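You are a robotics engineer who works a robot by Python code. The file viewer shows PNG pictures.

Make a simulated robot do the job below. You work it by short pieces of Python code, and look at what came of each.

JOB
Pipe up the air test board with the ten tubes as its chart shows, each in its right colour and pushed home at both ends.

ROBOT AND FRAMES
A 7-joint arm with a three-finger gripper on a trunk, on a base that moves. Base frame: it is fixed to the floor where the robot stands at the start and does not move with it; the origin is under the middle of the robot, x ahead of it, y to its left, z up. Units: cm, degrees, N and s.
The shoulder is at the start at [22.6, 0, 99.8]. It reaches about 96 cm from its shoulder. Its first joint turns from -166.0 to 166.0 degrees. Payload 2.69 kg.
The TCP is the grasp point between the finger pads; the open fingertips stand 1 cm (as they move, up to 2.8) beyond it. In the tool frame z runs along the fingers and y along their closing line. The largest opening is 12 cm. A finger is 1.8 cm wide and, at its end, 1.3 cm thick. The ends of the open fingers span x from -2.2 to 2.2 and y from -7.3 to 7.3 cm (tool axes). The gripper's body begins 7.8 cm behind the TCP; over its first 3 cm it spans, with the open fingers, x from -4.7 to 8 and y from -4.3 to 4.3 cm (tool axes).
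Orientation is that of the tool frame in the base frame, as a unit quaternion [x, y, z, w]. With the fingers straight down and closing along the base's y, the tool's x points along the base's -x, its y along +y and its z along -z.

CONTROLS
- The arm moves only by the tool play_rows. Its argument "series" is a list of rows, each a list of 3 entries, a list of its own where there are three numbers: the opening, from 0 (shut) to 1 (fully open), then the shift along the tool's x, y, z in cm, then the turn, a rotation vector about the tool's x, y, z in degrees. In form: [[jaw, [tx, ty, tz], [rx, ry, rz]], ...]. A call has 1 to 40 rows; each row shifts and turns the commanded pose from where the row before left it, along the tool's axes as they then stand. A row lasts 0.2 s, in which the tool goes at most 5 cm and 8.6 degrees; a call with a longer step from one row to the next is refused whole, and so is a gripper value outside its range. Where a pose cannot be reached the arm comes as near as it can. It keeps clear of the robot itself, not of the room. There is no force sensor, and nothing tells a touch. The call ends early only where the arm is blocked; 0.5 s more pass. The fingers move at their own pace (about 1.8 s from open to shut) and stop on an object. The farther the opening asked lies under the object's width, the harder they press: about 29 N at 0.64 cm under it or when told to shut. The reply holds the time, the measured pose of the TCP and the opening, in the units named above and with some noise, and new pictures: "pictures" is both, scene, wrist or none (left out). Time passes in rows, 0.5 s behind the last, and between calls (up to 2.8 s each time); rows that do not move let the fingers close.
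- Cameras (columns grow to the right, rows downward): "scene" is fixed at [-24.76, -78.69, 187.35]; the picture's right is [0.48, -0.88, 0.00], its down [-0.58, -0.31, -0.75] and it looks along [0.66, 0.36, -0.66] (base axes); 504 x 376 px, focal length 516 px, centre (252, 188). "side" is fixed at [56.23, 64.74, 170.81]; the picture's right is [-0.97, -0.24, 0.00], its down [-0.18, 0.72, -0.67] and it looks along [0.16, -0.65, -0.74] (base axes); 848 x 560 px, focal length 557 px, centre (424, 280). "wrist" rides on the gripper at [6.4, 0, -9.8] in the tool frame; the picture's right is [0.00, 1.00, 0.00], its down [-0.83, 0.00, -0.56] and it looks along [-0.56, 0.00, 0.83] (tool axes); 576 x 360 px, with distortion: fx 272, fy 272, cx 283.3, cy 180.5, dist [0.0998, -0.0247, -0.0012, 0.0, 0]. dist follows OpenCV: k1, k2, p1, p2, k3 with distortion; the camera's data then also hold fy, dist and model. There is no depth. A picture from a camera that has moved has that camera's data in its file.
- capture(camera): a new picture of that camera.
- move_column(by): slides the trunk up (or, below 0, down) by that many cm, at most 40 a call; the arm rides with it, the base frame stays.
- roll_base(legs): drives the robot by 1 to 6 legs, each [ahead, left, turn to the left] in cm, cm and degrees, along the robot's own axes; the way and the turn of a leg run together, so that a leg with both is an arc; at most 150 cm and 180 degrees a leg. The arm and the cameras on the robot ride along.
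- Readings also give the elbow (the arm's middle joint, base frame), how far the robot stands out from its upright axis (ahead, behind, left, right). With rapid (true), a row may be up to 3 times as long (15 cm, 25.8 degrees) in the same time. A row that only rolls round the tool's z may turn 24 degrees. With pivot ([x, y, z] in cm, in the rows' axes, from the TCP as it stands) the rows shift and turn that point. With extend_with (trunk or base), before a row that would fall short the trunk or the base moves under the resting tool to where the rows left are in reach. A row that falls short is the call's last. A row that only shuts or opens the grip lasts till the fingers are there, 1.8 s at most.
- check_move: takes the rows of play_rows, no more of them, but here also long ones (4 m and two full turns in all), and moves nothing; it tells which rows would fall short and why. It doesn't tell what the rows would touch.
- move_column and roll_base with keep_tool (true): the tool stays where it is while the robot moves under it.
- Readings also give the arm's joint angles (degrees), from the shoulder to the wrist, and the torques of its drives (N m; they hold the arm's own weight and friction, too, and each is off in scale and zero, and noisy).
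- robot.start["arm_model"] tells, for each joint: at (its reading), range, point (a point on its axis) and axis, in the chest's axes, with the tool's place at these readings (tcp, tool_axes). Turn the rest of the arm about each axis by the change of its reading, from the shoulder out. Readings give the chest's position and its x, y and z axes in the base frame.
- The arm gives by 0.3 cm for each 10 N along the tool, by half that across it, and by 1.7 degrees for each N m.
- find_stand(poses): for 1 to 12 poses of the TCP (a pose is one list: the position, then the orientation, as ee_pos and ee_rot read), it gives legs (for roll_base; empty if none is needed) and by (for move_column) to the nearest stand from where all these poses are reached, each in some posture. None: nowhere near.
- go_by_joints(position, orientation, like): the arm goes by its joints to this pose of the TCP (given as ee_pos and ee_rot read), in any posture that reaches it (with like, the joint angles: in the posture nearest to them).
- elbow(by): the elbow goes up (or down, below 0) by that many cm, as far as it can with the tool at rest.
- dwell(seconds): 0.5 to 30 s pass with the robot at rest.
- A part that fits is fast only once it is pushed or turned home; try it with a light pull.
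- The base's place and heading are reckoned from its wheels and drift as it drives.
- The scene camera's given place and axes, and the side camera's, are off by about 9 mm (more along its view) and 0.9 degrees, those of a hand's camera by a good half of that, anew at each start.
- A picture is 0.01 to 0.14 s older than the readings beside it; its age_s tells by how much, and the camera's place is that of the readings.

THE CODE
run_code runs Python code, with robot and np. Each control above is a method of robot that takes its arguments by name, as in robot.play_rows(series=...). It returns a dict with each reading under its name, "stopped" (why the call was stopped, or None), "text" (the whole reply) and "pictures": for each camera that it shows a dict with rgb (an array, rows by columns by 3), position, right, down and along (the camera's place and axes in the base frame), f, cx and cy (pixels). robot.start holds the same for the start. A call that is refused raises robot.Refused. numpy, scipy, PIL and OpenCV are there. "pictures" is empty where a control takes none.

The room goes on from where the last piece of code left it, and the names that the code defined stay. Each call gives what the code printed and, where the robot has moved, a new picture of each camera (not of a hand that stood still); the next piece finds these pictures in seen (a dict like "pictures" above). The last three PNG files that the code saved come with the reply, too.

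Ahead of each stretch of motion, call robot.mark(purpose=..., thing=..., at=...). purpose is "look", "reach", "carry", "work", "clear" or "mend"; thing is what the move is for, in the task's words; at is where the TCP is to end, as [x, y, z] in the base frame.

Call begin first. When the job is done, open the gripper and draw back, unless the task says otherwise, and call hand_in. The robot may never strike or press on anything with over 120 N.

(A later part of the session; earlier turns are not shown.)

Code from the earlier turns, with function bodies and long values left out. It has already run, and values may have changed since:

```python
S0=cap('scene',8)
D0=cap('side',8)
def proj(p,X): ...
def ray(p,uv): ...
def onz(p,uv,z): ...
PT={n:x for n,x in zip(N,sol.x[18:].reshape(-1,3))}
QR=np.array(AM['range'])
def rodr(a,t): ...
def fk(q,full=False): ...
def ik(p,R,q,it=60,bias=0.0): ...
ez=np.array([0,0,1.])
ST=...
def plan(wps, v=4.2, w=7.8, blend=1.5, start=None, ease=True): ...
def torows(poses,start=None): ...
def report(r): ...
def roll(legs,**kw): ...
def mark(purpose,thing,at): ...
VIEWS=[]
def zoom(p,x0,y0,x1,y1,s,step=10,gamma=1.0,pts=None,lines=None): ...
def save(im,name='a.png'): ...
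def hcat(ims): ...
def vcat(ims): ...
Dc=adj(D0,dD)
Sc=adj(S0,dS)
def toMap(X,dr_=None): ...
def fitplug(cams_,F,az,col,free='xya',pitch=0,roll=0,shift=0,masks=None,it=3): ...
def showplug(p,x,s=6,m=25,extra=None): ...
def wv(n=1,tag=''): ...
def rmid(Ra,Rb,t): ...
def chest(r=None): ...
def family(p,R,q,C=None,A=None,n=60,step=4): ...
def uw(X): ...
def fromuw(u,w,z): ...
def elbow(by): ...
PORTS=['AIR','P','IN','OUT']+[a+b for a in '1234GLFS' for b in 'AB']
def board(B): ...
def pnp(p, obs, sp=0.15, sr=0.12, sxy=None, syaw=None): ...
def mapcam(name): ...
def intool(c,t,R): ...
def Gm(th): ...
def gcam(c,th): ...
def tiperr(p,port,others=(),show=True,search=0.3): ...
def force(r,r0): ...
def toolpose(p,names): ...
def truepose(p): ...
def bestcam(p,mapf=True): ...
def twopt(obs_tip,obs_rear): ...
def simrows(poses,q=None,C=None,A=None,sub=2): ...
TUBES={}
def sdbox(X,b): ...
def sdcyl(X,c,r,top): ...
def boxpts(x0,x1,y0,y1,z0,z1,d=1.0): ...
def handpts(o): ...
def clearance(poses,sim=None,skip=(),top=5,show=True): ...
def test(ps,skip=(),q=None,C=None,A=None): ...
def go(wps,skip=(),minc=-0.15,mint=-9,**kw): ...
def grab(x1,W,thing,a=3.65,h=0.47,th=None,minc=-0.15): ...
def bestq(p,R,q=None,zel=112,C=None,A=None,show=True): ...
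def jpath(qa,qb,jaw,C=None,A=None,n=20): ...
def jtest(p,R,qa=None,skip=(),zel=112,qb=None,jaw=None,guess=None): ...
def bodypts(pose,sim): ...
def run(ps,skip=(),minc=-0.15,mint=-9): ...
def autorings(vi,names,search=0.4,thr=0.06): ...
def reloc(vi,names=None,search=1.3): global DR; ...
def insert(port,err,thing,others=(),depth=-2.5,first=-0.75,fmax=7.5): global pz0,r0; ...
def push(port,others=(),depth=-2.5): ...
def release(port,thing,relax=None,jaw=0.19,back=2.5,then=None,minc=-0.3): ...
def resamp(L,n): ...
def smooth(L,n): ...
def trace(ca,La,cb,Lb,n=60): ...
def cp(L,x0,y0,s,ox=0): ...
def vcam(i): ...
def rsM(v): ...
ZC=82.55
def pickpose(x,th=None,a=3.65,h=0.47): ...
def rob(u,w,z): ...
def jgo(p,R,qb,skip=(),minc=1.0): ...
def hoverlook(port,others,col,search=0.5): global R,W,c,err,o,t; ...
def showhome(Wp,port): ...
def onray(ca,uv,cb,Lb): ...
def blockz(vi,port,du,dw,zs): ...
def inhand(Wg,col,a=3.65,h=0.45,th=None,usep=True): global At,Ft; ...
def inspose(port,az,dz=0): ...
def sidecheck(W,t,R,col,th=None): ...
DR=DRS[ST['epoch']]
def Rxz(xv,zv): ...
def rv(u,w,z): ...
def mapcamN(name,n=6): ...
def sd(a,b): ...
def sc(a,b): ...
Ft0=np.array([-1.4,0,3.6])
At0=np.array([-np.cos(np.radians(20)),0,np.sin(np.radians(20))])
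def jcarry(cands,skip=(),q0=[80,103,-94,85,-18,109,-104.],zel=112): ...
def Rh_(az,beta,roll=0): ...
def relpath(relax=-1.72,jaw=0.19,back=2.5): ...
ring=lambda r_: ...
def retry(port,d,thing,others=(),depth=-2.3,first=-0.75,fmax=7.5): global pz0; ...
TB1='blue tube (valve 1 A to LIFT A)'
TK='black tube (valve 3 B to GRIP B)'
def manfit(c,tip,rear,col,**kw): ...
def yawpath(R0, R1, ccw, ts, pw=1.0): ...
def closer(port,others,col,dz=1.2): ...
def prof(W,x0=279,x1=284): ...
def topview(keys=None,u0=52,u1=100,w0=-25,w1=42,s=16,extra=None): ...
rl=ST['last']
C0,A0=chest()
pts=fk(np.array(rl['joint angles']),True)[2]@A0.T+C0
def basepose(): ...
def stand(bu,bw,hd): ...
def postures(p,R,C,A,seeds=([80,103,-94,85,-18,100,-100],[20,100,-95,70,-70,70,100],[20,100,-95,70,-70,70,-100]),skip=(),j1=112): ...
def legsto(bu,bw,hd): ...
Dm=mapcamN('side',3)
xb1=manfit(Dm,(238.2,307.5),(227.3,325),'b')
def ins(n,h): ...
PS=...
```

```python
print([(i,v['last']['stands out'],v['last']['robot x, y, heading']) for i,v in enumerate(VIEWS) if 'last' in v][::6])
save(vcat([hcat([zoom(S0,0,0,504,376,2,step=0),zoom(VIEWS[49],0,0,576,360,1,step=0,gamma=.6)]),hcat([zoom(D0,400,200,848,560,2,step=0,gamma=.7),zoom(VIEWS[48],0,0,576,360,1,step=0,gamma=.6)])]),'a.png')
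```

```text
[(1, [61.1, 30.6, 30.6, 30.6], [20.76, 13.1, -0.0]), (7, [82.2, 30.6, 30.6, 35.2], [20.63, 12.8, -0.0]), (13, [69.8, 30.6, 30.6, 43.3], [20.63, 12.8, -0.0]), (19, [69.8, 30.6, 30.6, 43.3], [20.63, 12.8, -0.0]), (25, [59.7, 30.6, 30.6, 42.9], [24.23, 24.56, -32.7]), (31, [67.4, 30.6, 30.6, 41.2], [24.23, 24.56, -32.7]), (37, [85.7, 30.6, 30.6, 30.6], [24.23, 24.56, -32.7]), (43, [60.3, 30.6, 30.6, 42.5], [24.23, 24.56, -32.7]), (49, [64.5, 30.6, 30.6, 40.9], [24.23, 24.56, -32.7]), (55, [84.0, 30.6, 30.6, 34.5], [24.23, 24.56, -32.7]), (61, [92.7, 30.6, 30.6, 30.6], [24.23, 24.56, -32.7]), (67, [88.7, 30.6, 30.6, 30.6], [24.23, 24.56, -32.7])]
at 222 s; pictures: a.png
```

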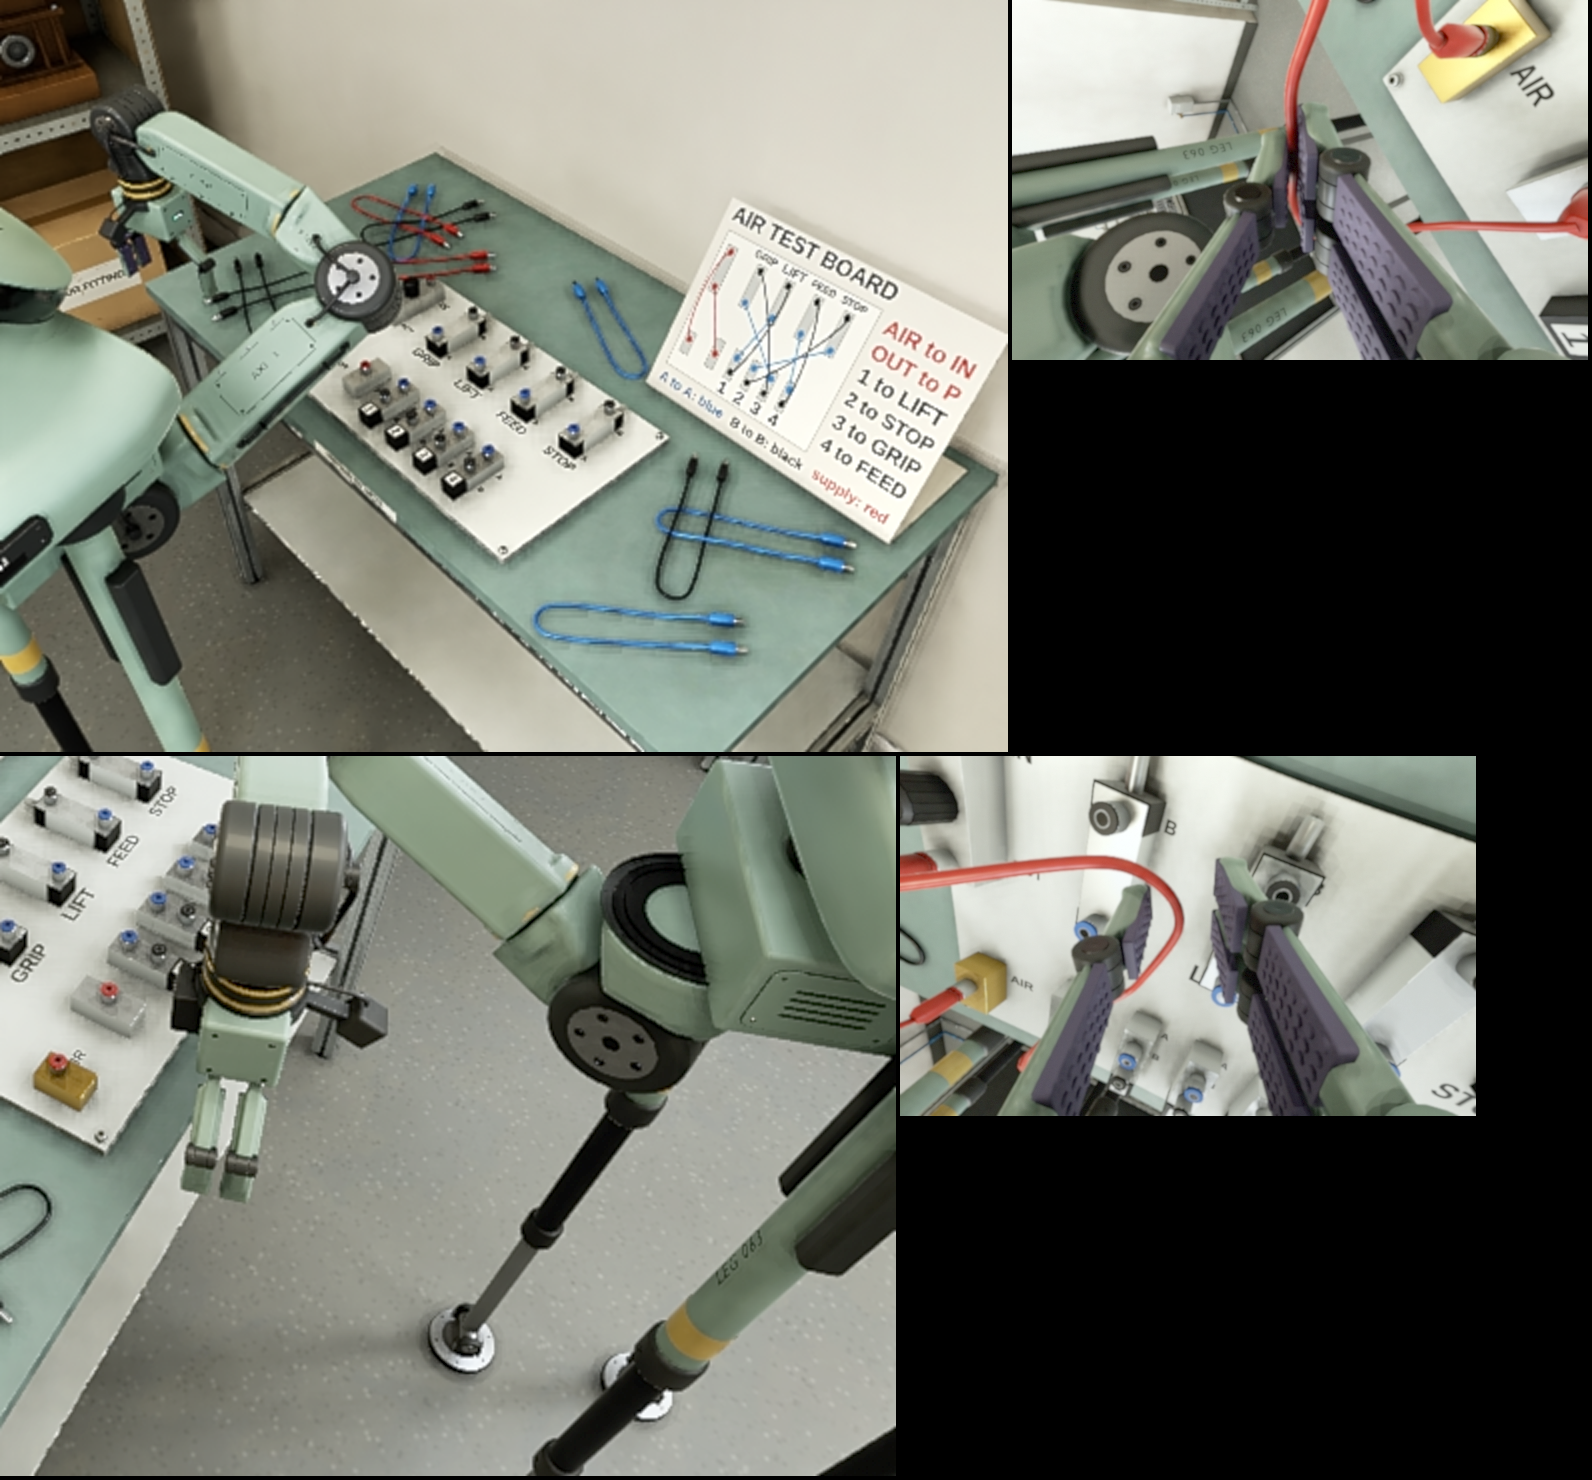

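```python
def lineuz(c,uv):
    v=uw(ray(c,np.array(uv,float))); p=uw(c['position']); return p[[0,2]],v[[0,2]]
def meet(a,b):
    t=np.linalg.solve(np.c_[a[1],-b[1]],b[0]-a[0]); return a[0]+a[1]*t[0]
for s_,d_ in [((124,249),(400,537)),((240,374),(555,347))]: print('shelf edge u,z',meet(lineuz(Sc,s_),lineuz(Dc,d_)))
for uv in [(400+462/2,200+(1338-756)/2),(400+638/2,200+(1385-756)/2)]: print('foot',onz(Dc,np.array(uv),1.5))
print('bench leg',uw(onz(Sc,np.array([126,290.]),0)),uw(onz(Dc,np.array([562,350.]),0)))
for uv in [(400+540/2,200+(1230-756)/2),(400+632/2,200+(1108-756)/2)]:
    print([onz(Dc,np.array(uv),z).round(0).tolist() for z in (20,30,40,50,60)])
```

```text
shelf edge u,z [70.12 -7.45]
shelf edge u,z [50.5  44.31]
foot [ 11.37 -15.38   1.5 ]
foot [-13.9  -14.08   1.5 ]
bench leg [54.94 64.63 -0.  ] [ 54.19 -50.16   0.  ]
[[5.0, -26.0, 20.0], [8.0, -20.0, 30.0], [12.0, -14.0, 40.0], [15.0, -8.0, 50.0], [18.0, -2.0, 60.0]]
[[-10.0, -51.0, 20.0], [-6.0, -43.0, 30.0], [-2.0, -35.0, 40.0], [3.0, -28.0, 50.0], [7.0, -20.0, 60.0]]
at 222 s; pictures: none, as the robot has not moved
```

```python
pre,w0,bk=relpath(relax=-1.75); R0=ST['R']
r=release('3B',TK,relax=-1.75,then=[(w0[0]+bk*2.5+[0,0,4.5],R0)])
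lg=legsto(17,42,-40); print(lg)
mark('reach','blue GRIP tube (its curl over valve 1)',ST['p'])
def arcleg(lg):
    # chord in the start axes -> steady ahead/left speeds while turning
    t=np.radians(lg[2]); 
    if abs(t)<1e-3: return lg
    M=np.array([[np.sin(t),-(1-np.cos(t))],[1-np.cos(t),np.sin(t)]])/t; v=np.linalg.solve(M,lg[:2]); return [float(v[0]),float(v[1]),lg[2]]
print(arcleg(lg))
```

```text
relax to -1.75
  sim: min elbow z 103.1, end elbow [ 15.78 -11.12 105.95], end q [112.  94. -95.  95. -17.  92. -96.], margins [ 51.  30.  47.  45. 142.  23.  74.], reach err 0.00
  clear(6 rows): 3A 0.2 tip@1; 4B 0.3 knuckle@1; ~k3 0.4 tip@0; v3 0.7 tip@1; ~b2 0.9 tip@1
t 224.1 pos [ 51.99 -25.97  95.51] err [-0.05 -0.07  0.69] rot err [-0.22  0.07  0.25] open 2.32 stopped None
  q [112.6, 95.6, -94.4, 94.8, -15.1, 91.9, -96.0] elbow [15.9, -11.19, 106.65] chest z 103.11
[-0.8584989696041515, 10.738170658370493, -26.817024912117425]
[-3.3557446706689227, 10.340511833360928, -26.817024912117425]
at 224 s; pictures: scene, wrist, side
```

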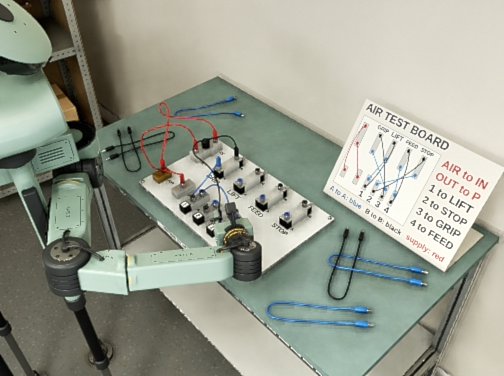

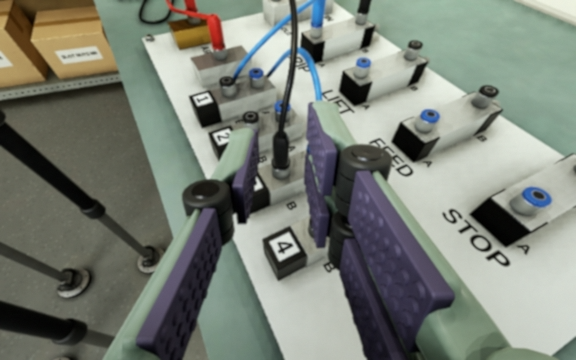

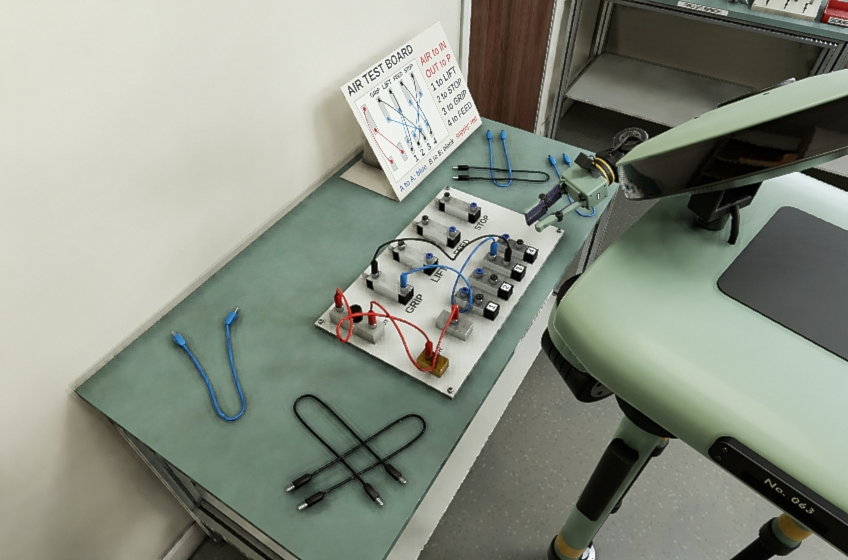

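```python
r=roll([arcleg(lg)],keep_tool=True); print(basepose()); report(r)
W=wv(1,'after roll'); reloc(len(VIEWS)-1,['1A','1B','2B','LA','LB','FA','FB','SA'])
c=vcam(len(VIEWS)-1); save(zoom(W,150,0,576,240,3,step=20,pts=proj(c,[PT[n] for n in PORTS if n[0] in '12LFS'])),'a.png')
```

```text
t: 228.3
ee_pos: [51.78, -26.09, 95.17]
ee_rot: [0.762, 0.3, 0.534, -0.21]
opening: 2.32
joint angles: [80.6, 94.3, -93.9, 90.0, -15.9, 91.6, -94.7]
joint torques: [-0.29, 17.95, 9.96, -1.47, 1.56, -0.01, 0.04]
elbow: [15.21, -11.11, 105.53]
trunk travel left (down, up): [-60.7, 0.6]
robot x, y, heading: [28.93, 34.01, -59.4]
stands out: [72.3, 30.6, 30.6, 41.6]
chest position: [35.44, 23.22, 103.06]
chest axes: [[0.509, -0.8607, 0.0003], [0.8607, 0.509, 0.0001], [-0.0002, 0.0002, 1.0]]
(np.float64(16.659739328098713), np.float64(41.82625761928167), np.float64(-39.88297508788257))
t 228.3 pos [ 51.78 -26.09  95.17] err [0. 0. 0.] rot err [0. 0. 0.] open 2.32 stopped None
  q [80.6, 94.3, -93.9, 90.0, -15.9, 91.6, -94.7] elbow [15.21, -11.11, 105.53] chest z 103.06
  view 72 after roll cam-cmd [-0.22 -0.15 -0.07] [-0.09 -0.02 -0.14]
  rings ['1A', '2B', 'LA', 'LB', 'FA', 'SA']
  drift [0.74 0.87 0.83] -> [ 1.07  1.14  1.36 -0.    0.    0.11] res 10.36885122318182
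at 228 s; pictures: scene, wrist, side, a.png
```

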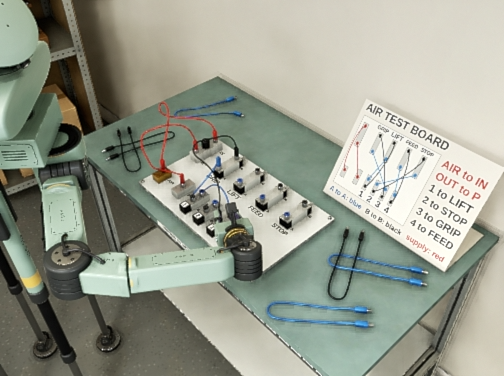

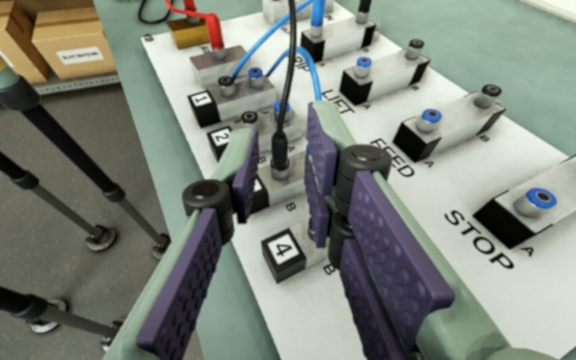

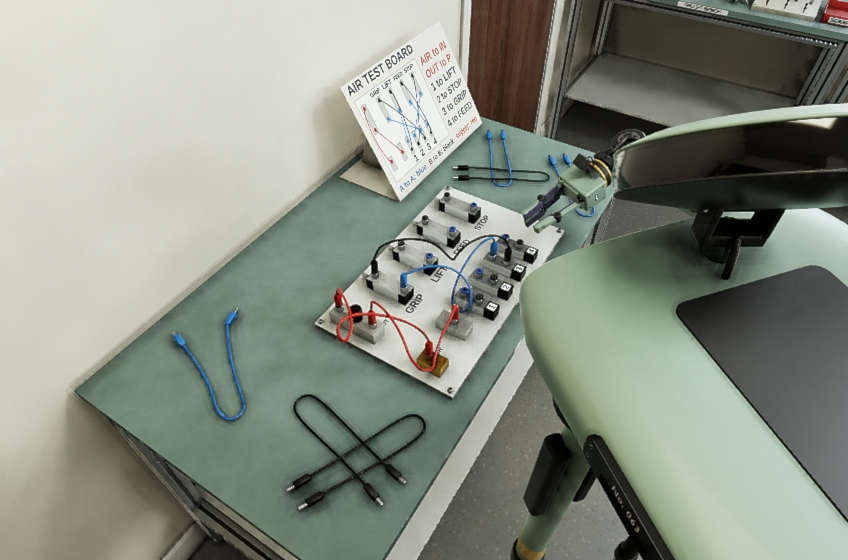

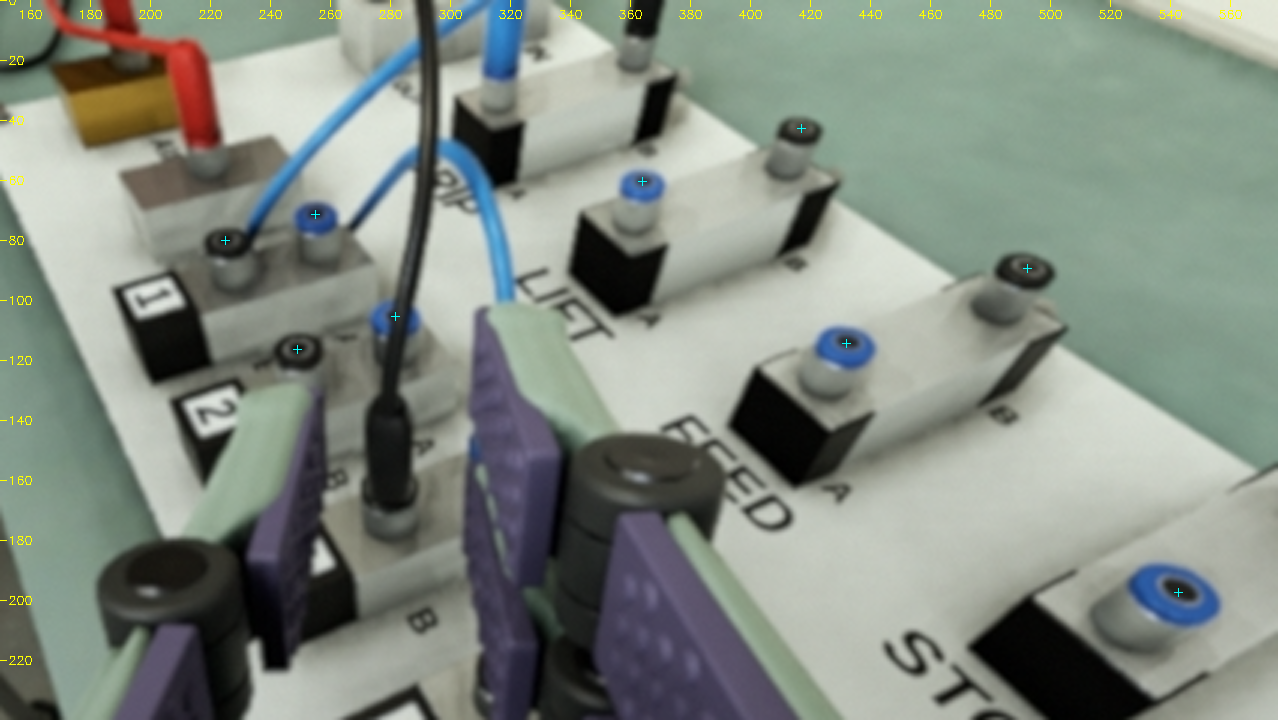

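```python
reloc(72,['1A','1B','LA','LB','FA','FB','SA'],search=.35)
c=vcam(72); Dm=mapcamN('side',2)
Lw=cp([(488,5),(420,50),(350,105),(290,170),(250,228)],150,0,3)
Ls=cp([(275,322),(350,295),(450,275),(530,285),(600,330),(650,385),(668,450),(668,500),(640,545)],360,220,6)
for q_ in Lw: X,e=onray(c,q_,Dm,Ls); print(uw(X),round(e,2))
save(zoom(VIEWS[72],200,0,350,130,7,step=20,lines=[(proj(c,[fromuw(*x) for x in TUBES['b2']]),(255,255,0))]),'a.png')
```

```text
rings ['1A', 'LA', 'FA', 'SA']
  drift [1.07 1.14 1.36] -> [ 1.05  1.14  1.3  -0.03 -0.01 -0.01] res 0.1383414030383392
[73.51 14.72 91.12] 0.04
[69.52 12.4  91.41] 0.01
[66.82 12.09 90.47] 0.25
[64.54 12.22 88.83] 0.09
[63.15 13.28 86.5 ] 0.01
at 228 s; pictures: a.png
```

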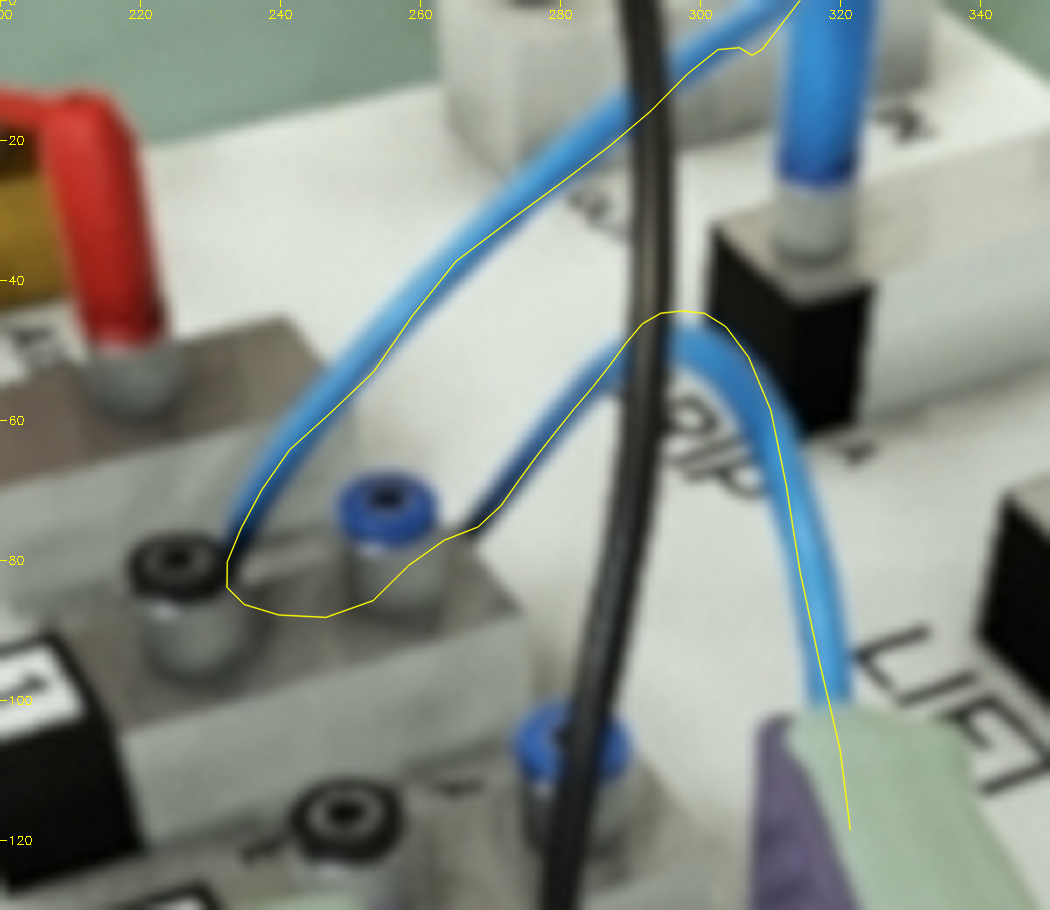

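```python
T=resamp(TUBES['b2'],120); iQ=np.linalg.norm(T-[64.6,12.2,88.9],axis=1).argmin(); print(T[iQ],T[iQ+2]-T[iQ-2]); TUBES['b2']=T
out=[]
for h in (35,45):
  for be in (20,32):
    for ro in (-35,-20,0,20,35):
      R=Rh_(h-18.69-DR[2],be,ro); p=rob(*T[iQ])-R[:,2]*2.0
      b=clearance([(p-R[:,2]*d,R,.26) for d in (6,4,2,0)],show=False); tl=np.array([(rob(*x)-p)@R for x in T[iQ-5:iQ+6:5]])
      out.append((h,be,ro,{k:v[0] for k,v in list(b.items())[:3]},tl.round(1).tolist()))
for o in out: print(o)
```

```text
[64.61 12.04 88.75] [ 0.96 -0.53  0.98]
(35, 20, -35, {'~b2': -0.3, '1B': -0.2, '1A': 0.4}, [[-0.4, -1.8, 2.1], [-0.0, -0.0, 2.0], [0.7, 1.6, 2.5]])
(35, 20, -20, {'~b2': -0.1, '1B': 0.4, '1A': 0.7}, [[-0.9, -1.6, 2.1], [-0.0, -0.0, 2.0], [1.1, 1.4, 2.5]])
(35, 20, 0, {'~b2': -0.0, '1A': 0.6, '2B': 0.8}, [[-1.4, -1.2, 2.1], [-0.0, -0.0, 2.0], [1.5, 1.0, 2.5]])
(35, 20, 20, {'~b2': -0.1, '1A': 0.2, 'v1': 0.3}, [[-1.7, -0.7, 2.1], [-0.0, 0.0, 2.0], [1.7, 0.4, 2.5]])
(35, 20, 35, {'v1': -0.2, '1A': -0.0, '~b2': 0.3}, [[-1.8, -0.2, 2.1], [-0.0, 0.0, 2.0], [1.8, -0.1, 2.5]])
(35, 32, -35, {'1B': -0.0, '~b2': -0.0, '1A': 0.6}, [[-0.4, -1.7, 2.4], [-0.0, -0.0, 2.0], [0.7, 1.7, 2.1]])
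(35, 32, -20, {'~b2': -0.1, '1B': 0.5, '1A': 0.8}, [[-0.8, -1.6, 2.4], [-0.0, -0.0, 2.0], [1.1, 1.4, 2.1]])
(35, 32, 0, {'~b2': 0.1, '1A': 0.8, 'v1': 1.1}, [[-1.3, -1.2, 2.4], [-0.0, 0.0, 2.0], [1.6, 1.0, 2.1]])
(35, 32, 20, {'~b2': -0.2, '1A': 0.4, 'v1': 0.5}, [[-1.7, -0.7, 2.4], [-0.0, 0.0, 2.0], [1.8, 0.4, 2.1]])
(35, 32, 35, {'v1': 0.1, '1A': 0.3, '~b2': 0.3}, [[-1.8, -0.2, 2.4], [-0.0, 0.0, 2.0], [1.8, -0.1, 2.1]])
(45, 20, -35, {'1B': -0.2, '~b2': -0.1, '1A': 0.4}, [[-0.4, -1.8, 2.3], [-0.0, 0.0, 2.0], [0.5, 1.7, 2.3]])
(45, 20, -20, {'~b2': -0.1, '1B': 0.3, '1A': 0.8}, [[-0.8, -1.6, 2.3], [-0.0, 0.0, 2.0], [1.0, 1.5, 2.3]])
(45, 20, 0, {'~b2': -0.1, '1A': 0.5, 'v1': 1.0}, [[-1.3, -1.2, 2.3], [-0.0, 0.0, 2.0], [1.4, 1.1, 2.3]])
(45, 20, 20, {'~b2': -0.2, '1A': 0.1, 'v1': 0.2}, [[-1.7, -0.7, 2.3], [-0.0, 0.0, 2.0], [1.7, 0.6, 2.3]])
(45, 20, 35, {'v1': -0.2, '1A': -0.1, '~b2': 0.0}, [[-1.8, -0.3, 2.3], [-0.0, 0.0, 2.0], [1.8, 0.1, 2.3]])
(45, 32, -35, {'1B': -0.2, '~b2': -0.2, '1A': 0.6}, [[-0.3, -1.7, 2.6], [-0.0, -0.0, 2.0], [0.6, 1.7, 2.0]])
(45, 32, -20, {'~b2': -0.3, '1B': 0.2, '1A': 0.9}, [[-0.7, -1.6, 2.6], [-0.0, -0.0, 2.0], [1.0, 1.5, 2.0]])
(45, 32, 0, {'~b2': -0.1, '1A': 0.7, 'v1': 1.1}, [[-1.2, -1.2, 2.6], [-0.0, 0.0, 2.0], [1.5, 1.1, 2.0]])
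(45, 32, 20, {'~b2': -0.1, '1A': 0.3, 'v1': 0.5}, [[-1.6, -0.8, 2.6], [-0.0, 0.0, 2.0], [1.7, 0.5, 2.0]])
(45, 32, 35, {'~b2': -0.1, 'v1': 0.1, '1A': 0.2}, [[-1.7, -0.3, 2.6], [-0.0, 0.0, 2.0], [1.8, 0.1, 2.0]])
at 228 s; pictures: none, as the robot has not moved
```

```python
Rq=Rh_(38-18.69-DR[2],32,15); Q_=T[iQ+1]; pq=rob(*Q_)-Rq[:,2]*1.9
ps=plan([(pq-Rq[:,2]*6.5,Rq,.27),(pq,Rq)],v=3,blend=1.2); sim,a,b=test(ps)
pq2=rob(69.8,19.8,90.3)-Rq[:,2]*1.9; Rq2=rodr(ez,np.radians(8))@Rq
ps2=[(pq,Rq,0.0)]; ps2+=plan([(pq+rv(.7,1.5,2.5),Rq),(pq2+[0,0,1.5],Rq2),(pq2,Rq2)],start=ps2[-1],v=2.2,blend=.8); test(ps2,skip=['b2'],q=sim[-1][0])
print(robot.check_move(series=torows(ps+ps2))['text'])
mark('reach','blue GRIP tube (its curl over valve 1)',pq); r=run(ps)
W=wv(1,'at b2 curl')
```

```text
sim: min elbow z 106.0, end elbow [ 11.7   -4.28 114.02], end q [ 93. 109. -98. 139. -23.  33. -61.], margins [ 63.  14.  49.   8. 141.  28.  79.], reach err 0.00
  clear(9 rows): ~b2 -0.1 tip@8; ~k3 0.2 tip@2; 1A 0.6 tip@8; 3B 0.7 tip@2; v1 0.9 tip@8
  sim: min elbow z 113.8, end elbow [ 17.23 -10.87 113.85], end q [ 79. 108. -95. 141. -30.  27. -48.], margins [ 71.  15.  49.   6. 134.  82. 112.], reach err 0.00
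  clear(9 rows): ~k3 -0.7 link@6; 1A 0.1 tip@0; v1 0.9 tip@0; 1B 1.4 tip@0; 2B 1.8 knuckle@0
every row is in reach
  sim: min elbow z 106.0, end elbow [ 11.7   -4.28 114.02], end q [ 93. 109. -98. 139. -23.  33. -61.], margins [ 63.  14.  49.   8. 141.  28.  79.], reach err 0.00
  clear(9 rows): ~b2 -0.1 tip@8; ~k3 0.2 tip@2; 1A 0.6 tip@8; 3B 0.7 tip@2; v1 0.9 tip@8
t 231.0 pos [ 62.49 -11.04  90.21] err [ 0.04 -0.05  0.21] rot err [-0.06 -0.11 -0.31] open 3.23 stopped None
  q [93.3, 109.9, -98.1, 139.3, -20.9, 32.6, -62.0] elbow [11.69, -4.3, 114.33] chest z 102.87
  view 73 at b2 curl cam-cmd [-0.02 -0.05  0.02] [-0.06 -0.06 -0.21]
at 231 s; pictures: scene, wrist, side
```

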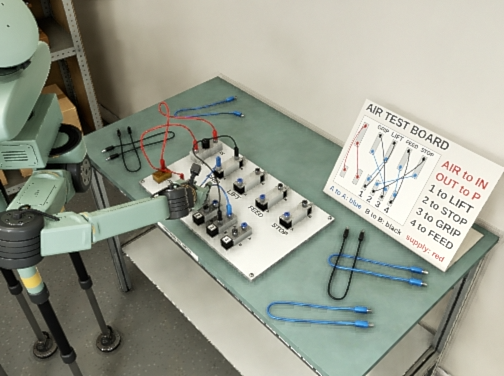

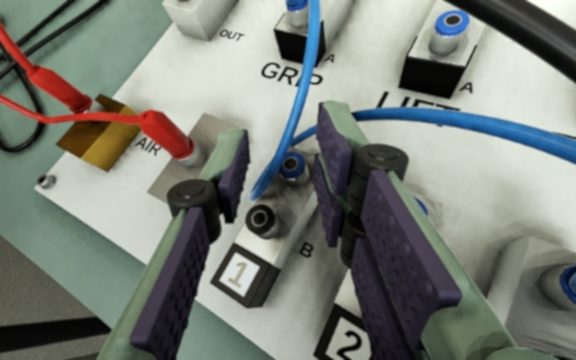

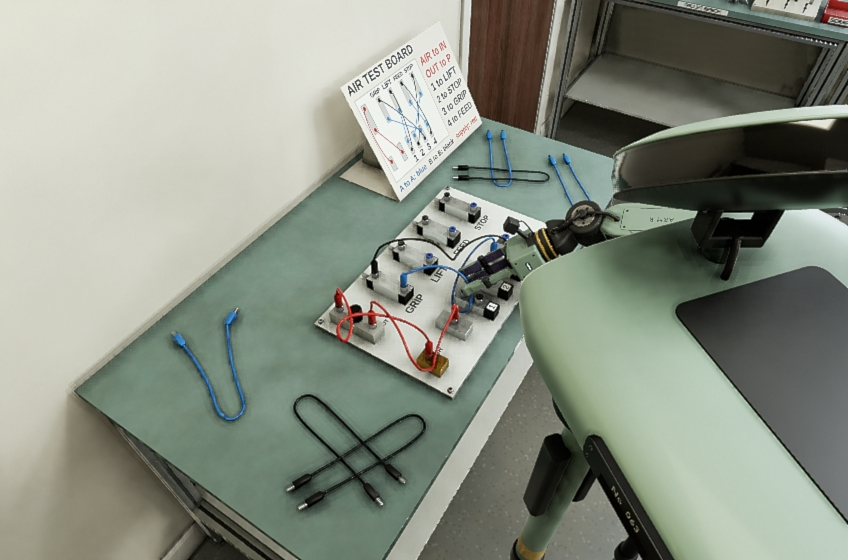

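```python
mark('work','blue GRIP tube (its curl, laid clear of valve 1)',pq2)
ps2=[(pq,Rq,0.0)]; ps2+=plan([(pq+rv(.7,1.5,2.5),Rq),(pq2+[0,0,1.5],Rq2),(pq2,Rq2)],start=ps2[-1],v=2.2,blend=.8); ps2+=[(pq2,Rq2,.22)]
ps2+=plan([(pq2-Rq2[:,2]*4+[0,0,.5],Rq2),(pq-Rq[:,2]*5.5+[0,0,1],Rq)],start=ps2[-1],v=3,blend=1)
r=run(ps2,skip=['b2'])
W=wv(1,'b2 dressed'); Dm=mapcamN('side',2); Sm=mapcamN('scene',2)
save(hcat([zoom(Dm,360,220,530,340,6,step=10,gamma=.8),zoom(Sm,170,120,260,230,7,step=10,gamma=.8)]),'a.png')
```

```text
sim: min elbow z 110.5, end elbow [  8.28   0.   110.49], end q [102. 102. -88. 136. -28.  47. -53.], margins [ 62.  14.  49.   6. 134.  68. 111.], reach err 0.00
  clear(17 rows): ~k3 -0.7 link@6; 1A 0.1 tip@0; v1 0.9 tip@0; 1B 1.4 tip@0; P 1.8 knuckle@9
t 235.9 pos [ 58.   -12.45  94.2 ] err [-0.01 -0.02  0.29] rot err [-0.12 -0.05  0.06] open 2.68 stopped None
  q [102.1, 108.5, -90.9, 136.2, -19.2, 44.8, -62.0] elbow [9.32, 0.32, 114.48] chest z 103.18
  view 74 b2 dressed cam-cmd [-0.22 -0.19  0.15] [-0.12 -0.13  0.06]
at 236 s; pictures: scene, wrist, side, a.png
```

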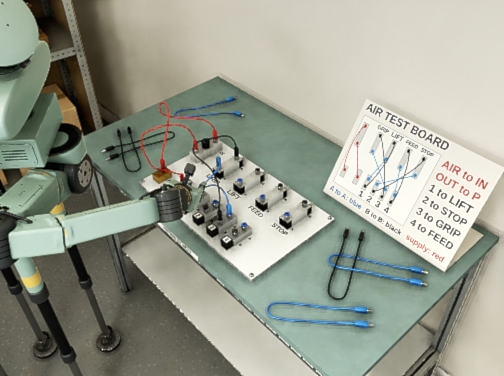

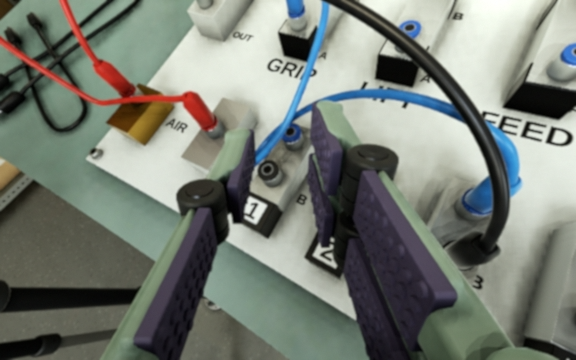

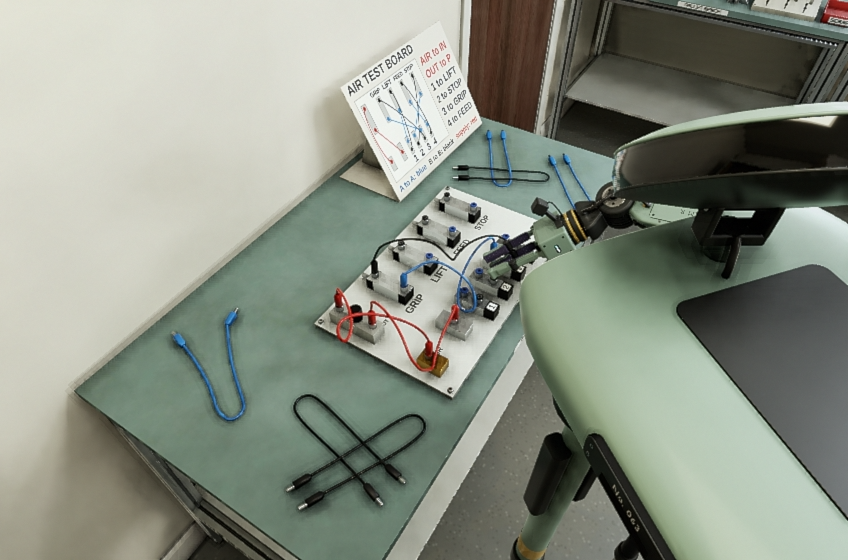

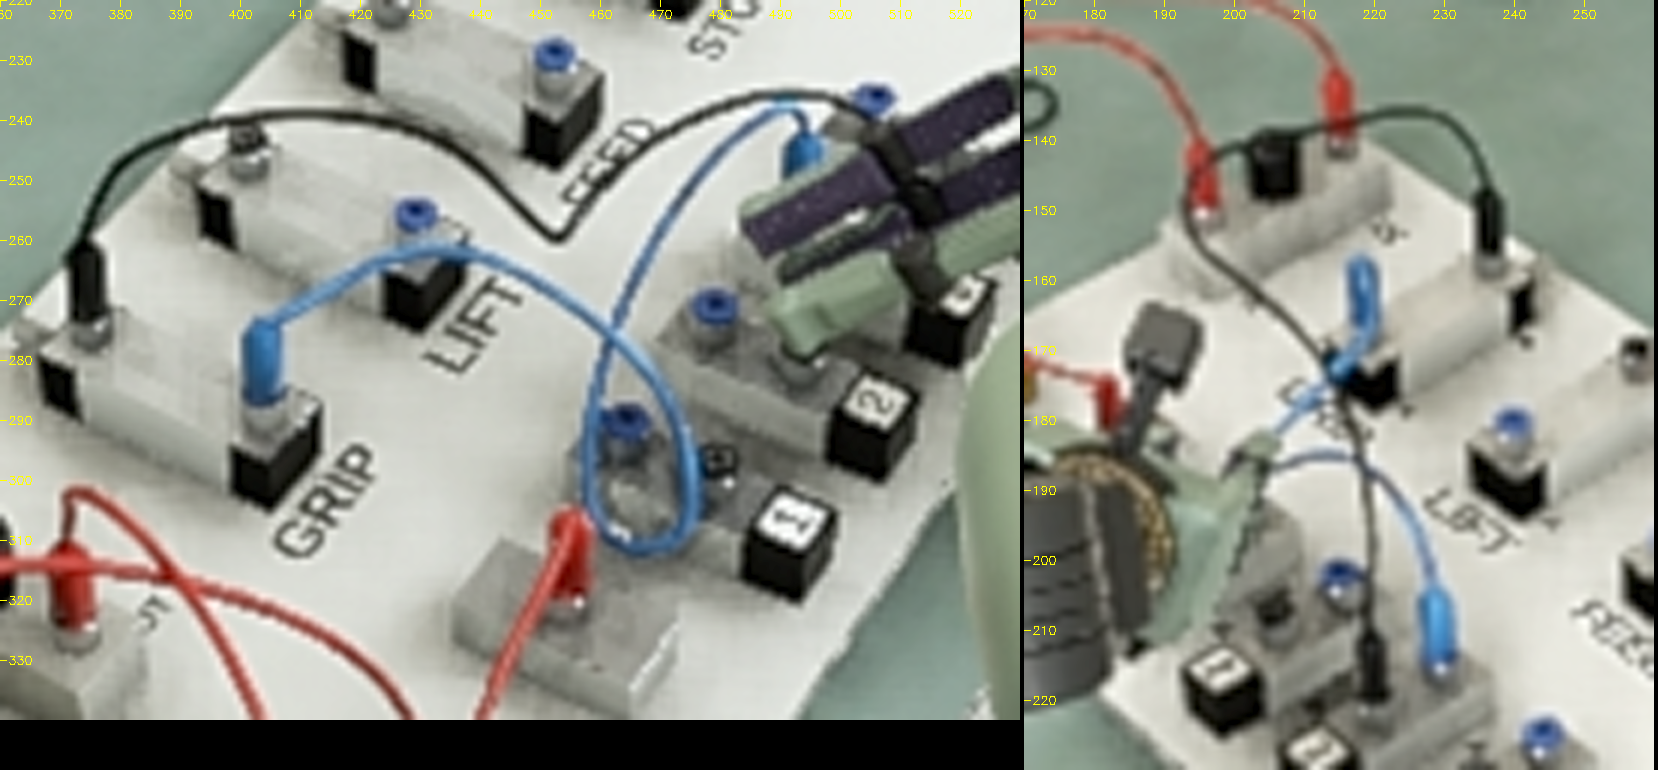

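```python
c=vcam(74)
Ls=cp([(275,322),(330,280),(400,252),(470,255),(550,290),(620,340),(670,400),(693,460),(688,520),(655,550),(615,540),(592,490),(595,400),(625,300),(680,200),(740,130),(780,105)],360,220,6)
save(zoom(W,220,0,540,220,4,step=20,lines=[(proj(c,[fromuw(*x) for x in TUBES['b2']]),(255,255,0))]),'a.png')
for q_ in [(325,15),(314,55),(300,95),(285,125),(268,148),(256,161)]: X,e=onray(c,q_,Dm,Ls[:10]); print(uw(X),round(e,2))
for q_ in [(268,148),(283,128),(310,105),(345,95),(400,97),(450,112),(495,135)]: X,e=onray(c,q_,Dm,Ls[9:]); print(uw(X),round(e,2))
```

```text
[71.75 12.12 91.28] 0.02
[69.08 11.6  90.72] 0.19
[66.63 11.47 89.81] 0.26
[64.72 11.76 88.9 ] 0.05
[63.1  12.5  87.89] 0.17
[62.18 13.36 86.86] 0.05
[64.61 14.68 83.93] 0.17
[66.08 13.51 85.66] 0.16
[66.85 10.99 88.73] 0.13
[66.94  8.44 90.66] 0.08
[66.79  5.41 91.84] 0.11
[66.82  3.07 91.61] 0.1
[67.49  0.76 89.88] 0.05
at 236 s; pictures: a.png
```

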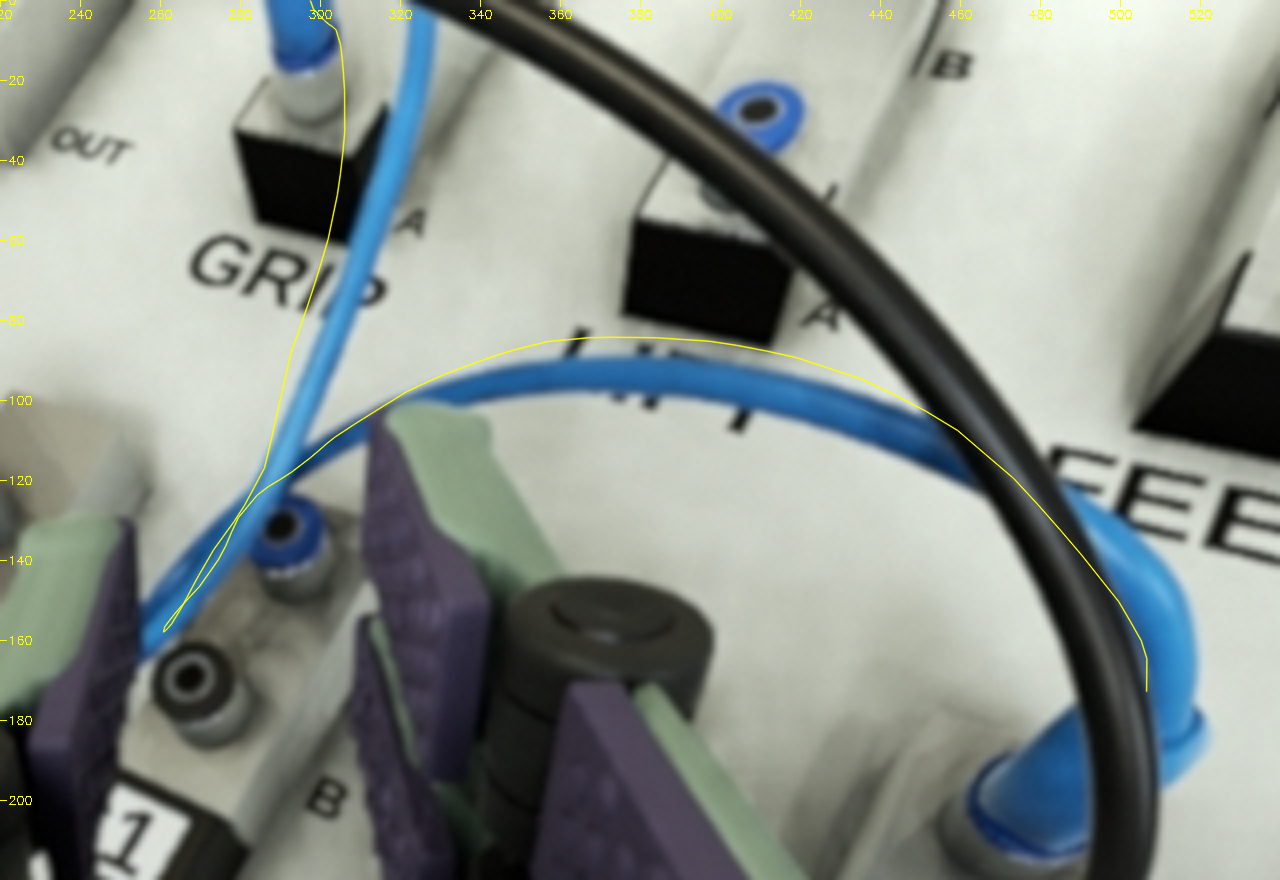

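```python
TUBES['b2']=resamp(np.array([[65.35,-.2,90],[66.3,1,92],[66.8,3.1,92],[66.8,5.4,91.8],[66.9,8.4,90.7],[66.85,11,88.7],[66.1,13.5,85.7],[64.6,14.7,83.9],[62.6,14.4,84.6],[62.2,13.4,86.9],[63.1,12.5,87.9],[64.7,11.8,88.9],[66.6,11.5,89.8],[69.1,11.6,90.7],[71.75,12.1,91.3],[74.5,14.5,91.3],[76.4,17.8,90.4]]),70)
pp,Rp=pickpose(xb1); p0,R0=ST['p'],ST['R']
for z1,t1 in ((106,.15),(108,.3)):
    wp=[(p0+rv(-1,-2,6),R0),(rob(66,4,z1+2),rmid(R0,Rp,t1)),(rob(84,18,z1+2),rmid(R0,Rp,.65),.22),(rob(100,36,97),rmid(R0,Rp,.95)),(pp+[0,0,6],Rp),(pp+[0,0,3],Rp)]
    ps=plan(wp,blend=2); sim,a,b=test(ps+[(pp,Rp,.22)]); print(robot.check_move(series=torows(ps+[(pp,Rp,.22)]))['text'])
```

```text
sim: min elbow z 107.7, end elbow [ 75.21   5.05 107.72], end q [ -39.   99. -104.   39.  -93.   95.  -71.], margins [60.  6. 43. 12. 71. 13. 99.], reach err 0.00
  clear(23 rows): table 0.1 tip@22; ~k3 2.1 tip@0; ~r1 2.6 elbow@22; ~r2 2.6 elbow@22; ~b2 4.3 tip@0
every row is in reach
  sim: min elbow z 107.7, end elbow [ 75.21   5.05 107.72], end q [ -39.   99. -104.   39.  -93.   95.  -71.], margins [60.  6. 43. 12. 71. 13. 99.], reach err 0.00
  clear(24 rows): table 0.1 tip@23; ~k3 2.1 tip@0; ~r1 2.6 elbow@23; ~r2 2.6 elbow@23; ~b2 4.2 tip@0
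every row is in reach
at 236 s; pictures: scene, wrist, side
```

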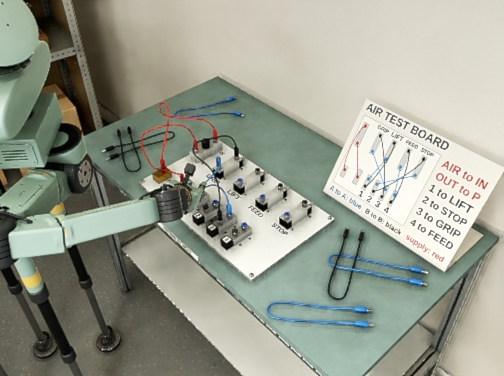

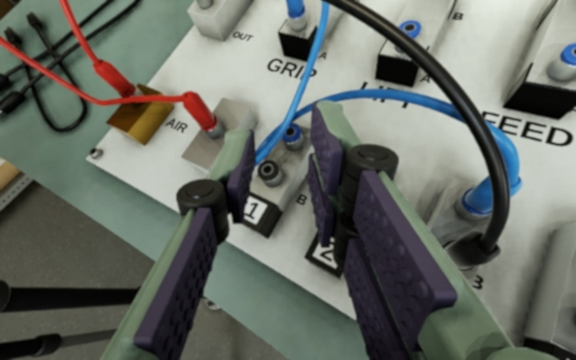

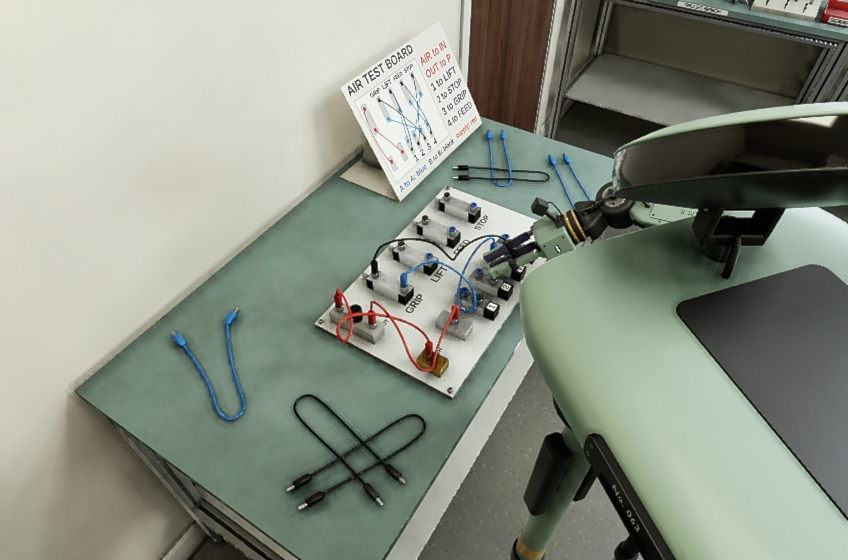

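```python
wp=[(p0+rv(-1,-2,6),R0),(rob(66,4,108),rmid(R0,Rp,.2)),(rob(84,18,108),rmid(R0,Rp,.65),.22),(rob(100,36,97),rmid(R0,Rp,.95)),(pp+[0,0,6],Rp),(pp+[0,0,3],Rp)]
mark('reach',TB1,pp+[0,0,3]); r=go(wp,blend=2)
Wh=wv(1,'hover b1a'); c=bestcam(Wh); x1,e,E=fitplug([c],xb1[:3],xb1[3],'b',shift=14); print(x1,e,x1-xb1)
save(showplug(c,x1,6,40),'a.png')
```

```text
sim: min elbow z 109.1, end elbow [ 75.14   5.55 109.07], end q [ -39.  101. -103.   37.  -92.   97.  -73.], margins [60.  6. 44. 12. 72. 13. 99.], reach err 0.00
  clear(22 rows): ~k3 2.1 tip@0; table 3.1 tip@21; ~r1 3.7 elbow@21; ~r2 3.8 elbow@21; ~b2 4.2 tip@0
t 240.6 pos [110.48   4.32  88.73] err [ 0.13 -0.06  0.31] rot err [-0.04  0.09 -0.35] open 2.68 stopped None
  q [-40.7, 101.2, -104.6, 34.9, -91.0, 96.8, -74.2] elbow [75.15, 6.36, 109.02] chest z 102.81
  view 75 hover b1a cam-cmd [ 0.08 -0.23  0.32] [-0.14  0.02 -0.34]
[111.17   3.67  82.55 -90.05   0.     0.  ] 0.3367289571364936 [-0.1  -0.25  0.    0.62  0.    0.  ]
at 241 s; pictures: scene, wrist, side, a.png
```

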